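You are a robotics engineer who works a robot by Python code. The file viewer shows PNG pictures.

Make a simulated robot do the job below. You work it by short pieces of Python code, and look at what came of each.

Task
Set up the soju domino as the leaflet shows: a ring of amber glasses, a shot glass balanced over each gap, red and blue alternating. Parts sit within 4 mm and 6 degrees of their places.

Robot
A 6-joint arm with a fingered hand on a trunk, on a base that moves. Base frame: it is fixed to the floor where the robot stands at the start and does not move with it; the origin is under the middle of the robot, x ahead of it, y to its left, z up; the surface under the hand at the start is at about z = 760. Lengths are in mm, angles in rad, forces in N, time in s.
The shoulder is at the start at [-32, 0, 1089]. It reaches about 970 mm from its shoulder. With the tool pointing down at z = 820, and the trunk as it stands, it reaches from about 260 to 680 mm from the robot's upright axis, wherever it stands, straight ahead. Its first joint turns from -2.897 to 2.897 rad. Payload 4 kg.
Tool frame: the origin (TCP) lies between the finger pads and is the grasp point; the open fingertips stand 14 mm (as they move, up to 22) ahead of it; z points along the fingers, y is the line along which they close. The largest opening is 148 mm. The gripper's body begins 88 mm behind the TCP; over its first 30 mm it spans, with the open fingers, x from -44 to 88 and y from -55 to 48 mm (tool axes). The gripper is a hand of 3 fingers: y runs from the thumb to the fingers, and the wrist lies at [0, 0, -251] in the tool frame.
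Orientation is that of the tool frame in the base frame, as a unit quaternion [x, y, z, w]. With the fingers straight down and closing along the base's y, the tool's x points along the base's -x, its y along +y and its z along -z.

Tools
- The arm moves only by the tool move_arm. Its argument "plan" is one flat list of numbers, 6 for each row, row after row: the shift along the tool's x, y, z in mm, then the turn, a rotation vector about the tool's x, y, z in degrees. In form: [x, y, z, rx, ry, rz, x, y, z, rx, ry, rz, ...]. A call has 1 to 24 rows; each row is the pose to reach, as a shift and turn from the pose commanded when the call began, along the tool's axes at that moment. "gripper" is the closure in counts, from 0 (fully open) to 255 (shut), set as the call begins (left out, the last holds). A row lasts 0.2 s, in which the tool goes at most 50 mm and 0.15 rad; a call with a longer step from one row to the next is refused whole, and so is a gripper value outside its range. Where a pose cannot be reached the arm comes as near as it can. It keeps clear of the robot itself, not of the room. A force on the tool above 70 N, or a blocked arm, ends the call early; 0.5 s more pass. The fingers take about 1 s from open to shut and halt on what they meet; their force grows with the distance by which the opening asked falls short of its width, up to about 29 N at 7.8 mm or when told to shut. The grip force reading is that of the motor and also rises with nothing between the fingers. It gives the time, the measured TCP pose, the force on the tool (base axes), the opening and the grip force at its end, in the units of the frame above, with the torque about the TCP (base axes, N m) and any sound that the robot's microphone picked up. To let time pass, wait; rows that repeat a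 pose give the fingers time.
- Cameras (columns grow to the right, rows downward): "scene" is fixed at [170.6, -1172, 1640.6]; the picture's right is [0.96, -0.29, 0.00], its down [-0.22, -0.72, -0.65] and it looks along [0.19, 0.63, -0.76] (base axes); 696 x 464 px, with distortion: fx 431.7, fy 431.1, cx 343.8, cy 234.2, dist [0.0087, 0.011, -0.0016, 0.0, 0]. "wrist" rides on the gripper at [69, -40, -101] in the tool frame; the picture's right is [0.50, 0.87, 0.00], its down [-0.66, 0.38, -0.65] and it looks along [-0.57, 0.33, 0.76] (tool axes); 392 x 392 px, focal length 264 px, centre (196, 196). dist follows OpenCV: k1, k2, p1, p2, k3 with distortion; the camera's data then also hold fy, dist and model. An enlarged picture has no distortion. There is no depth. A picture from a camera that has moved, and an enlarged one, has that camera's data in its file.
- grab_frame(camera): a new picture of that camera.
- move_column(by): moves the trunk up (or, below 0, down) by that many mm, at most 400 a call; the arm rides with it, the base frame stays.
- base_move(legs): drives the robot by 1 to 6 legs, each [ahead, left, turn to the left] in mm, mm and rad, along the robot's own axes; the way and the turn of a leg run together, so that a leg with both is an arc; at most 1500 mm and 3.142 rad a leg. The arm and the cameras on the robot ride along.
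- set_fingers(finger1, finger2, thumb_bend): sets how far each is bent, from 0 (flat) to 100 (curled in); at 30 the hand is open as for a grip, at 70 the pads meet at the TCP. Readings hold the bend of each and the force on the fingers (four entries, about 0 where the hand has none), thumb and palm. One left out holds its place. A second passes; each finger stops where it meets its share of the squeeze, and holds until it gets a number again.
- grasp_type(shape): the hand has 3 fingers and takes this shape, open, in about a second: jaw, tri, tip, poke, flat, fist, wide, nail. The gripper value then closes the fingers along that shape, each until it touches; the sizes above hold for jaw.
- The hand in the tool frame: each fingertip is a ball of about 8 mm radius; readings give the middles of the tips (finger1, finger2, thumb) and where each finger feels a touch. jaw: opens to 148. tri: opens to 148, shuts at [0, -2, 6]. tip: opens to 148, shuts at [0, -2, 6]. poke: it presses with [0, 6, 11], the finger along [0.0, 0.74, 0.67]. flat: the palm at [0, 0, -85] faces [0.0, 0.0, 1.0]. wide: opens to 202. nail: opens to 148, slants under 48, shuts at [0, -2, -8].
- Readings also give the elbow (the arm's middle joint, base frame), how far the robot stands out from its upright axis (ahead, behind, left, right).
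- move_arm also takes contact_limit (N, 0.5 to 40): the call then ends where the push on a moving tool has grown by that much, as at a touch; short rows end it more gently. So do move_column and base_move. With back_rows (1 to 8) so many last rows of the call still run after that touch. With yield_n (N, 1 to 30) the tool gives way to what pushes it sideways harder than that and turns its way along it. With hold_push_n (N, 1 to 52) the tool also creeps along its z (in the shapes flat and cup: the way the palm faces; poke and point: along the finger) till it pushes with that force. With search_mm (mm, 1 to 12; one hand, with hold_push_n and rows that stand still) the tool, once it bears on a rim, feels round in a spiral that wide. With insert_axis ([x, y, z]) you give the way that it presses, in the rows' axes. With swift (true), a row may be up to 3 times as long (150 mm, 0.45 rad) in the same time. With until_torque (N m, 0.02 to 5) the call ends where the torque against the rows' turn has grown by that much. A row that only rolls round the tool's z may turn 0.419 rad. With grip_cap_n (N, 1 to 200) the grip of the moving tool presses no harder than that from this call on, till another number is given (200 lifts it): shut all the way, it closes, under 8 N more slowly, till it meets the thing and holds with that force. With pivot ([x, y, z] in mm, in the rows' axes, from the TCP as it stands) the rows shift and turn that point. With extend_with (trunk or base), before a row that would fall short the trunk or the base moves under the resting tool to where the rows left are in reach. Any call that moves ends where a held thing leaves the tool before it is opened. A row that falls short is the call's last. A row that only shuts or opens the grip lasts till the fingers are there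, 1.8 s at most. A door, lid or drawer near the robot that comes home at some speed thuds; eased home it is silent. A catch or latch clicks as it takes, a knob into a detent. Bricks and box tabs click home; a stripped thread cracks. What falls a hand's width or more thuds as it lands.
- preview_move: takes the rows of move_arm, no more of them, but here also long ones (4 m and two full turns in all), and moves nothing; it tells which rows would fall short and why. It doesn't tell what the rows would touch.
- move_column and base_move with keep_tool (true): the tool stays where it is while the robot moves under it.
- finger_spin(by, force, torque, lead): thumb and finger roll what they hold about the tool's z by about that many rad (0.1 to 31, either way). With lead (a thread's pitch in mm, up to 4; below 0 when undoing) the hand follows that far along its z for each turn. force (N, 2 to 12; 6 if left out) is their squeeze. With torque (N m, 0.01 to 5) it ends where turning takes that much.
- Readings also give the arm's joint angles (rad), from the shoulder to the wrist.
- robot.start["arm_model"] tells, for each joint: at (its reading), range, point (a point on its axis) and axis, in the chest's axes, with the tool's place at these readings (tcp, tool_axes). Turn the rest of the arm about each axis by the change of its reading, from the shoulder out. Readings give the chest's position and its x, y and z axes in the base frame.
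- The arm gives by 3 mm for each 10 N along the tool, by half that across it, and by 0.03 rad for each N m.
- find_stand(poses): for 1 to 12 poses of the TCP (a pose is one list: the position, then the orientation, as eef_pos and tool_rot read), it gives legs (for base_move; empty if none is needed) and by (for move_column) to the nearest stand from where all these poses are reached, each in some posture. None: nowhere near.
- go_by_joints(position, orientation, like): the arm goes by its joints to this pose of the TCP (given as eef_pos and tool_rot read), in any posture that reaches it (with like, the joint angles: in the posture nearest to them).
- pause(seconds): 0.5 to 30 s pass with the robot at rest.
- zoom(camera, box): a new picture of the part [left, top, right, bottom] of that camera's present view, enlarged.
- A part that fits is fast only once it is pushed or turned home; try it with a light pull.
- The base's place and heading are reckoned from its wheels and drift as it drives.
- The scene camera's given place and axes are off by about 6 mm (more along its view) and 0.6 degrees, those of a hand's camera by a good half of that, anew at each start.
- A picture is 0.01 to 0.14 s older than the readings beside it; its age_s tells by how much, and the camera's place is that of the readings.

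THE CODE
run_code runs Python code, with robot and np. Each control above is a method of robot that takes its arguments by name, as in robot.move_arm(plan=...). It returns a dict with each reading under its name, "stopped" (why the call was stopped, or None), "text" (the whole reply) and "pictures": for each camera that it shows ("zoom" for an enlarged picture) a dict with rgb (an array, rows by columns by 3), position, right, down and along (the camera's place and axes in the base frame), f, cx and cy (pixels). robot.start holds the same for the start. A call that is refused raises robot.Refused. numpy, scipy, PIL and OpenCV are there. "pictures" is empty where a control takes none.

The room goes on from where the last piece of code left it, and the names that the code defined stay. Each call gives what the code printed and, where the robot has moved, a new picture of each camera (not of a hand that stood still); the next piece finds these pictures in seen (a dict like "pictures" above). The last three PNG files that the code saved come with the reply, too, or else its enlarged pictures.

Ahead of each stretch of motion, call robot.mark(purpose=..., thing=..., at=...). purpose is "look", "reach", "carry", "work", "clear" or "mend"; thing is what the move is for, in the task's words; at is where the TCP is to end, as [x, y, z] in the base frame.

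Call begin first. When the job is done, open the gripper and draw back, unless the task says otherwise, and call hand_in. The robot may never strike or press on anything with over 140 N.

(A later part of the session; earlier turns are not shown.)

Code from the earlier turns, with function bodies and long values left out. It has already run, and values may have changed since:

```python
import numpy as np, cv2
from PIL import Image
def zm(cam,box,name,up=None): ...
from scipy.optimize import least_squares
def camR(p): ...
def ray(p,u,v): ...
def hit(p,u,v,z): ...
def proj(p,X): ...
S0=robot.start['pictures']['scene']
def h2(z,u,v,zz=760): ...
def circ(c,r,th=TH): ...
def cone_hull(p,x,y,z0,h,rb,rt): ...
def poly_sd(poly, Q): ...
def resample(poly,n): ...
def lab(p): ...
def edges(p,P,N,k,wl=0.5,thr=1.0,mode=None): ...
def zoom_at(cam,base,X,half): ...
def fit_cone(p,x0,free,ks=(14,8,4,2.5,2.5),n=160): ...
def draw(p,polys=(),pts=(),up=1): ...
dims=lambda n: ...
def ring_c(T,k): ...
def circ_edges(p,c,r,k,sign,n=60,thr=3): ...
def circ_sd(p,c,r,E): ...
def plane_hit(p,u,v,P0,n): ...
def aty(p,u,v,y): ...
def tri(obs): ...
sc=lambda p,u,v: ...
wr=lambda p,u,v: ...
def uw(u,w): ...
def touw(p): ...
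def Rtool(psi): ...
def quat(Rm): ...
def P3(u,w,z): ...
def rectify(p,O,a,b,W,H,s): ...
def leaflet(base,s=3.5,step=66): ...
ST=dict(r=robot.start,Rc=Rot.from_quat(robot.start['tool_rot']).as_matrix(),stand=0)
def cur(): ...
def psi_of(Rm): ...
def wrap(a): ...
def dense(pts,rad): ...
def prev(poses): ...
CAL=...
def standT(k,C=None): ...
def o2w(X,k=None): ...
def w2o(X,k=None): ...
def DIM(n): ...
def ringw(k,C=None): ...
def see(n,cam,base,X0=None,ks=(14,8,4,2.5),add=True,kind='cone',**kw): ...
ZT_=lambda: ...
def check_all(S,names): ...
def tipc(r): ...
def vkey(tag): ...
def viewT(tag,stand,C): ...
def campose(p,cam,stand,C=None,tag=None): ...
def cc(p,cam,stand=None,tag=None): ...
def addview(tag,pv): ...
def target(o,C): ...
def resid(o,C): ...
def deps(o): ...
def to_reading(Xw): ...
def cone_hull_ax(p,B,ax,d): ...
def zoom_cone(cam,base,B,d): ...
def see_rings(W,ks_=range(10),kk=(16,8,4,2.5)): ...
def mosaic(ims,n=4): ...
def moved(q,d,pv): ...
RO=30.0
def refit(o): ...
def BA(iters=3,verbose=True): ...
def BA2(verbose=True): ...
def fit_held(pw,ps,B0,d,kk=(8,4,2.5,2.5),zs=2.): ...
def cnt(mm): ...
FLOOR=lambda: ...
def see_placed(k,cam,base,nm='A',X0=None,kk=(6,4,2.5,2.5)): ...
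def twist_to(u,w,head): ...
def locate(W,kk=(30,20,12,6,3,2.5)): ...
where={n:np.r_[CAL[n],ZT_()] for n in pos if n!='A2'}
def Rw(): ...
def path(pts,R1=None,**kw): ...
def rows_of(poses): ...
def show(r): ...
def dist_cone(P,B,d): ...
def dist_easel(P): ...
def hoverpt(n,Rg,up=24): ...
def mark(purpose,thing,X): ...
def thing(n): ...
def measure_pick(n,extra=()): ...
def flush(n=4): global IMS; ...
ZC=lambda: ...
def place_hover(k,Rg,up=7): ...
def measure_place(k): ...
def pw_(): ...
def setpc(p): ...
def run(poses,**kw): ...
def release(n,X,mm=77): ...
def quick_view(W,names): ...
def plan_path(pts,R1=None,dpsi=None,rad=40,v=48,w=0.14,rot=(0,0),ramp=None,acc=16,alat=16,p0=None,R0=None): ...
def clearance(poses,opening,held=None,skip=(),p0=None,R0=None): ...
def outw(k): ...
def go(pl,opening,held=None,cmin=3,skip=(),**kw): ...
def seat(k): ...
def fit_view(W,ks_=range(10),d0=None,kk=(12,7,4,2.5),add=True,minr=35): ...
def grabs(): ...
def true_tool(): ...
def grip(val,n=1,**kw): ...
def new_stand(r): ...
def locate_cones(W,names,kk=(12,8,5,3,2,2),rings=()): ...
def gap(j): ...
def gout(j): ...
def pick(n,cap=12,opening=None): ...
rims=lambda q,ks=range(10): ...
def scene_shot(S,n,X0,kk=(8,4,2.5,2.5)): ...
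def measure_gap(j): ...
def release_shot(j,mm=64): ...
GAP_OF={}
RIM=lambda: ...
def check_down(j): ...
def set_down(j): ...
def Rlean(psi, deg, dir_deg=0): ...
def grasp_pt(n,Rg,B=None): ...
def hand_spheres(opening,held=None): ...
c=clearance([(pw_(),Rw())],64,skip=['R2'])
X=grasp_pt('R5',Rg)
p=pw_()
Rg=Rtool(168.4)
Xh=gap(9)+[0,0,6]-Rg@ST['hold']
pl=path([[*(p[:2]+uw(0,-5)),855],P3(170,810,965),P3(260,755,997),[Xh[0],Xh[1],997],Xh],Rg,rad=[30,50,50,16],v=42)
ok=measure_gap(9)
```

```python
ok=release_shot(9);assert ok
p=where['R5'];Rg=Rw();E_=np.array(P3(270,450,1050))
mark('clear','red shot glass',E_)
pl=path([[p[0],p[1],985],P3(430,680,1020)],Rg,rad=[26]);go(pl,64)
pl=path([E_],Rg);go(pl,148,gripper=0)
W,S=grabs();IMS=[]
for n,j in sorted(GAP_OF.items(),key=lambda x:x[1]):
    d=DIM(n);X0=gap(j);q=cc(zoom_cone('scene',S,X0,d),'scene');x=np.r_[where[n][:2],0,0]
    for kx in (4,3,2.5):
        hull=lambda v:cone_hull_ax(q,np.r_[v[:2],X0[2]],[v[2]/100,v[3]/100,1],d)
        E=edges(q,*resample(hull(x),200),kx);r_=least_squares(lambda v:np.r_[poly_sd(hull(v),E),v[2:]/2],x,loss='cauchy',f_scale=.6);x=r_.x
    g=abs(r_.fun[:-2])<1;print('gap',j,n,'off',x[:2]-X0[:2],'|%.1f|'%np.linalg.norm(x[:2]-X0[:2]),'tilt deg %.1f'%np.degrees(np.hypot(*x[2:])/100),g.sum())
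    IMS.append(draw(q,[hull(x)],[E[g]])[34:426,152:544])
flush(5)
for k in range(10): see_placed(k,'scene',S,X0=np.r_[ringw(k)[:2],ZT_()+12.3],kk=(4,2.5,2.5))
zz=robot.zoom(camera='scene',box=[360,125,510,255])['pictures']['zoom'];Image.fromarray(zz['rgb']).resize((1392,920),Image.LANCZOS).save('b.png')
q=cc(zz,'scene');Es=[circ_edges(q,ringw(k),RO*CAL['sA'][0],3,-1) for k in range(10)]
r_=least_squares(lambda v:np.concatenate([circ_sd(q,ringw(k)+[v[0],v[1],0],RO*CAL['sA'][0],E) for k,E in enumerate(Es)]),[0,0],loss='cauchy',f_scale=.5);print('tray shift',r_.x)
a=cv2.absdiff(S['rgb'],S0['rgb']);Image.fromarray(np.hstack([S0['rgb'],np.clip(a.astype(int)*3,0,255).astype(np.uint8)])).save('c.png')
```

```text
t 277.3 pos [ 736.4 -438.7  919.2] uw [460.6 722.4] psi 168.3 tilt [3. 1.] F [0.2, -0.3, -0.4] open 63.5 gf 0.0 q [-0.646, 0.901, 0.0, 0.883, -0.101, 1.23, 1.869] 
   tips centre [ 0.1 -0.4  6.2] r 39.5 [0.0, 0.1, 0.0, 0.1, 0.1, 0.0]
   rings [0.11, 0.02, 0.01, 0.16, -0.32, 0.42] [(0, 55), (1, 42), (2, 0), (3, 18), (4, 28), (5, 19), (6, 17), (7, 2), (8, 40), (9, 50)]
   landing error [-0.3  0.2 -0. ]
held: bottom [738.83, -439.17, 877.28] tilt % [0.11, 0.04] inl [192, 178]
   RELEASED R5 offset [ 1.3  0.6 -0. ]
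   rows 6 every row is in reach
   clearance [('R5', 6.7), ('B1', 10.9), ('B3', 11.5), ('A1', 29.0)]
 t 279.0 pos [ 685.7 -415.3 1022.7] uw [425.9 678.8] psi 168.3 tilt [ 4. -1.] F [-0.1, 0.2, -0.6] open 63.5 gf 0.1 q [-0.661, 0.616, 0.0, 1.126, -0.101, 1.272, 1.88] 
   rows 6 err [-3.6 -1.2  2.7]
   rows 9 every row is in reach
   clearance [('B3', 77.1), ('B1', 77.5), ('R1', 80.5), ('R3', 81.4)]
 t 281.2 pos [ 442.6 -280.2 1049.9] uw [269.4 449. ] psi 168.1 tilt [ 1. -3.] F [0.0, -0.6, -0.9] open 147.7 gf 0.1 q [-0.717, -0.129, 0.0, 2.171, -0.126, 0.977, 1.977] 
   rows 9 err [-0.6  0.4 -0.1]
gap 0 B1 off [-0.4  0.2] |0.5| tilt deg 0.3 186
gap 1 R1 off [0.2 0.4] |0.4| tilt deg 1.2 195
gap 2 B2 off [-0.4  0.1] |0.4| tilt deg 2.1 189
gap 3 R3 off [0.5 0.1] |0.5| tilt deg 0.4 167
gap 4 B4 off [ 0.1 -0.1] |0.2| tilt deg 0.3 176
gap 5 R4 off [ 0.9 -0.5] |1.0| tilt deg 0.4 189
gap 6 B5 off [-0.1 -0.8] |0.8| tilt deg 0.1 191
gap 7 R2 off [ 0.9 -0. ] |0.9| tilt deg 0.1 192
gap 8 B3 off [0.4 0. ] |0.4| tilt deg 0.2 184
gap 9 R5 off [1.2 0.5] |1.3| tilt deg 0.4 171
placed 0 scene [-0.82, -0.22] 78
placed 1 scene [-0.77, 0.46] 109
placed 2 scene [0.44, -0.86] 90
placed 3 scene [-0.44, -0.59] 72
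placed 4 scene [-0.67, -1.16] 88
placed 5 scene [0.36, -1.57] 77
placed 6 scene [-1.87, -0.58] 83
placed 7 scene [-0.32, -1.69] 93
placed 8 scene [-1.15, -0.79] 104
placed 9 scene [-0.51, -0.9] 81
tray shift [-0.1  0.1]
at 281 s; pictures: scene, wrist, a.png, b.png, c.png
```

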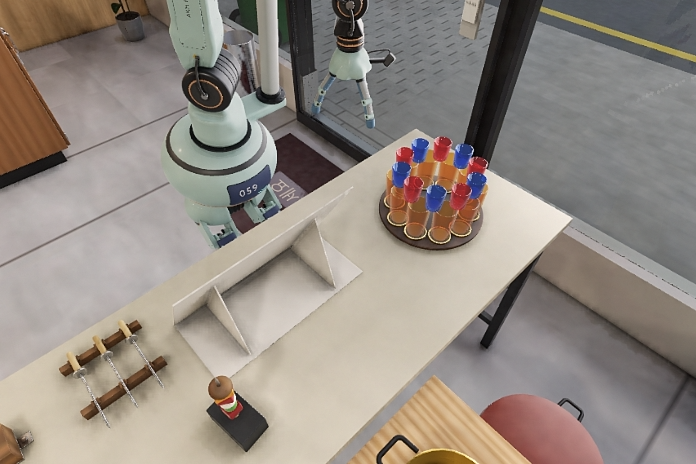

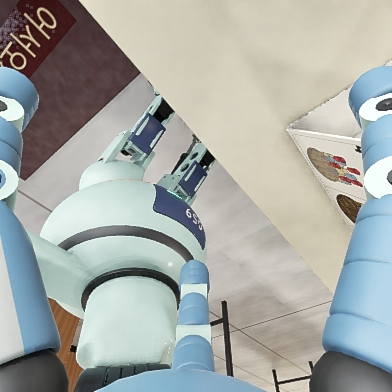

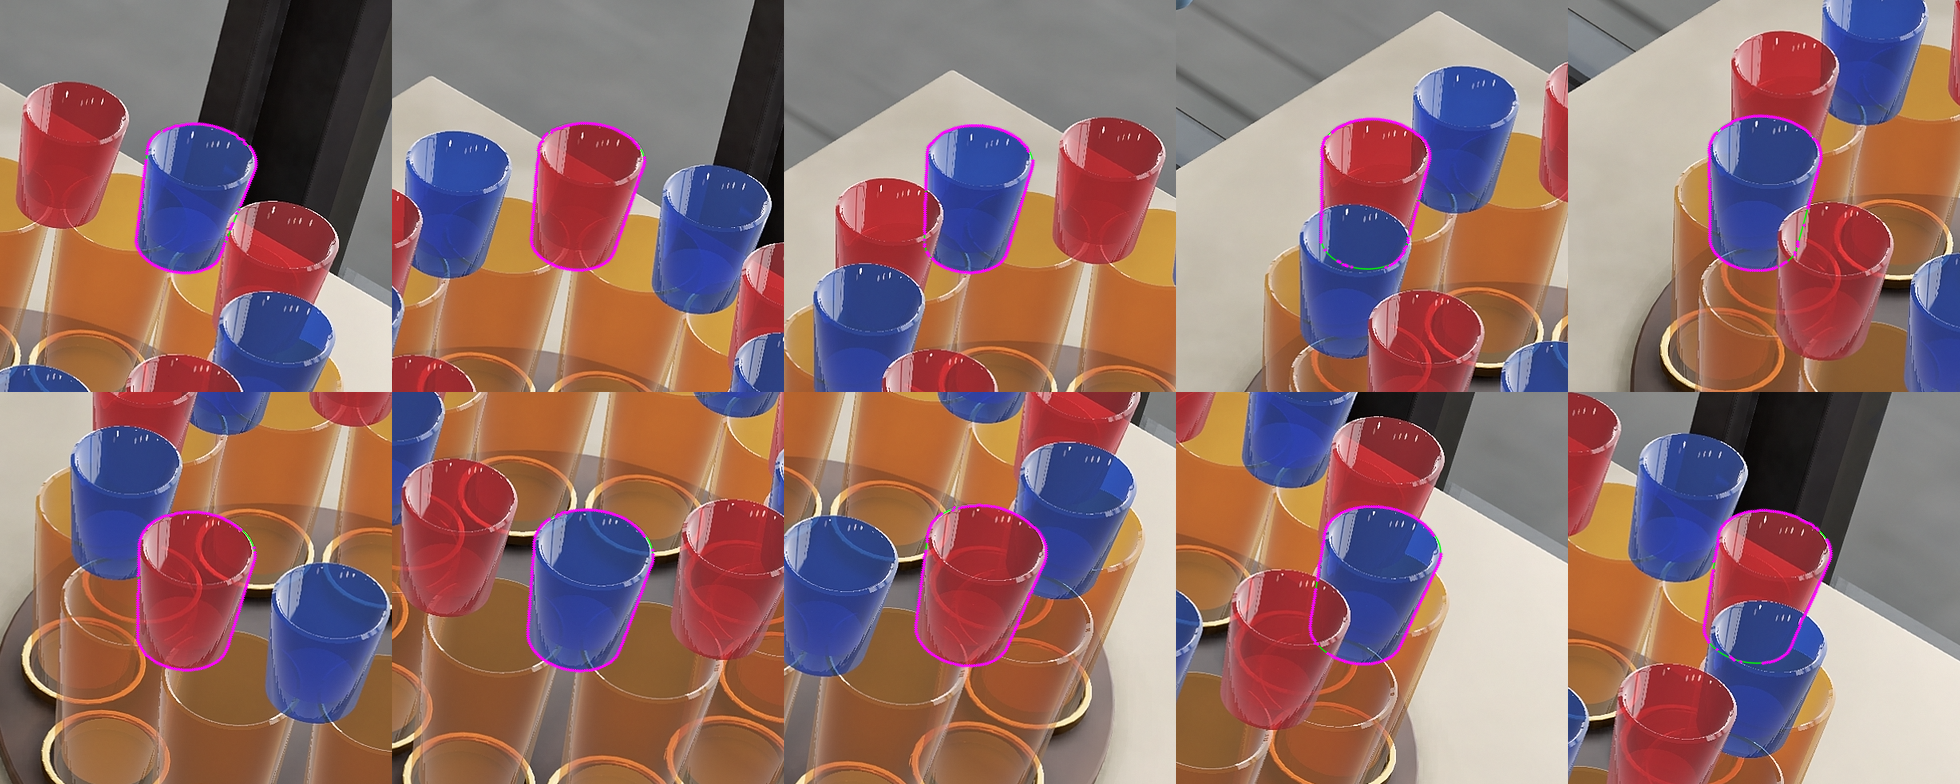

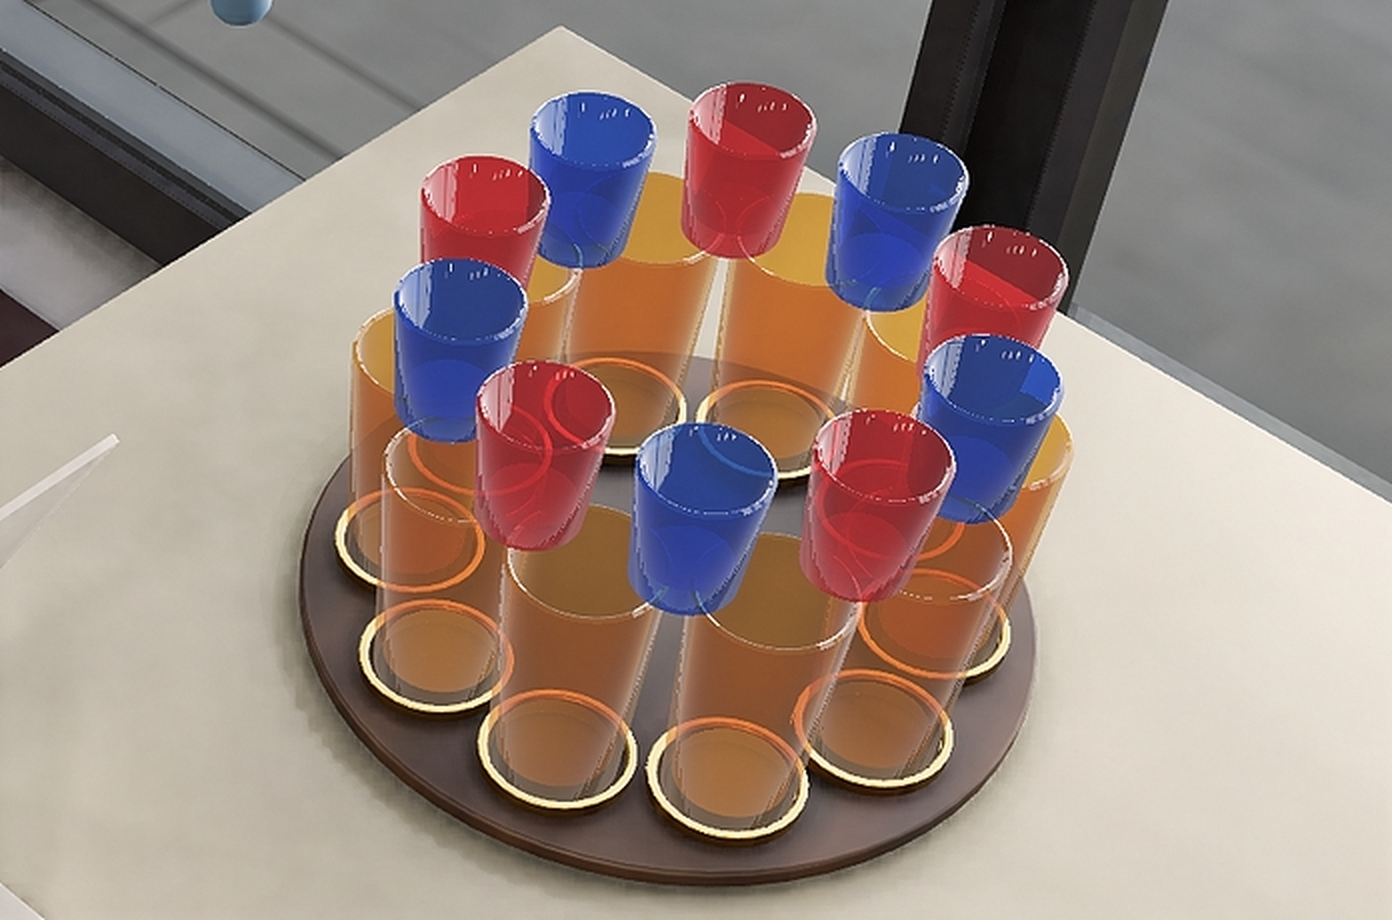

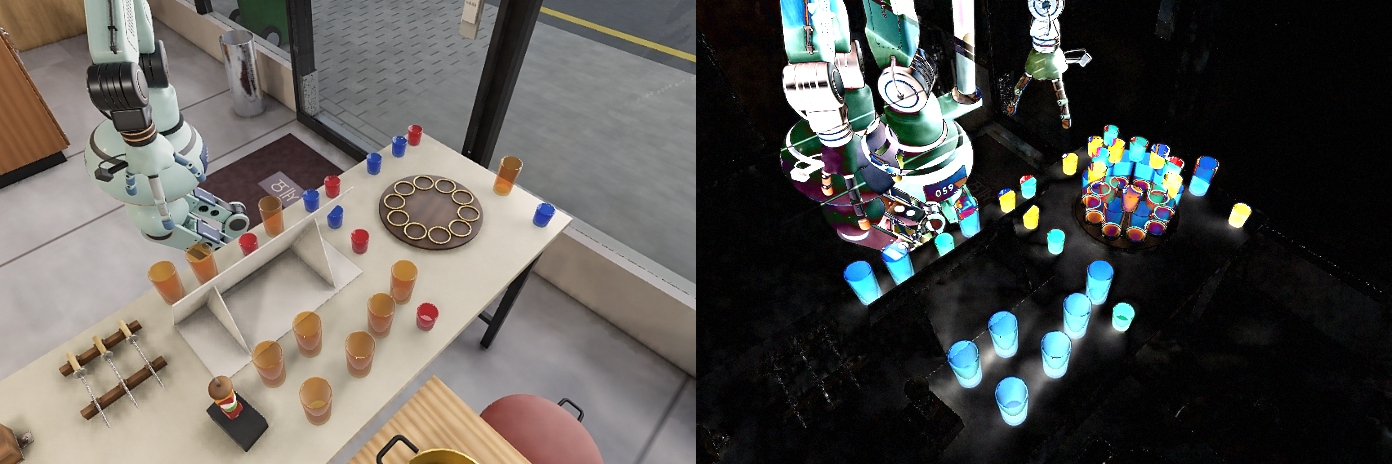

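Request:
hand_in()

```text
Handed in.
```

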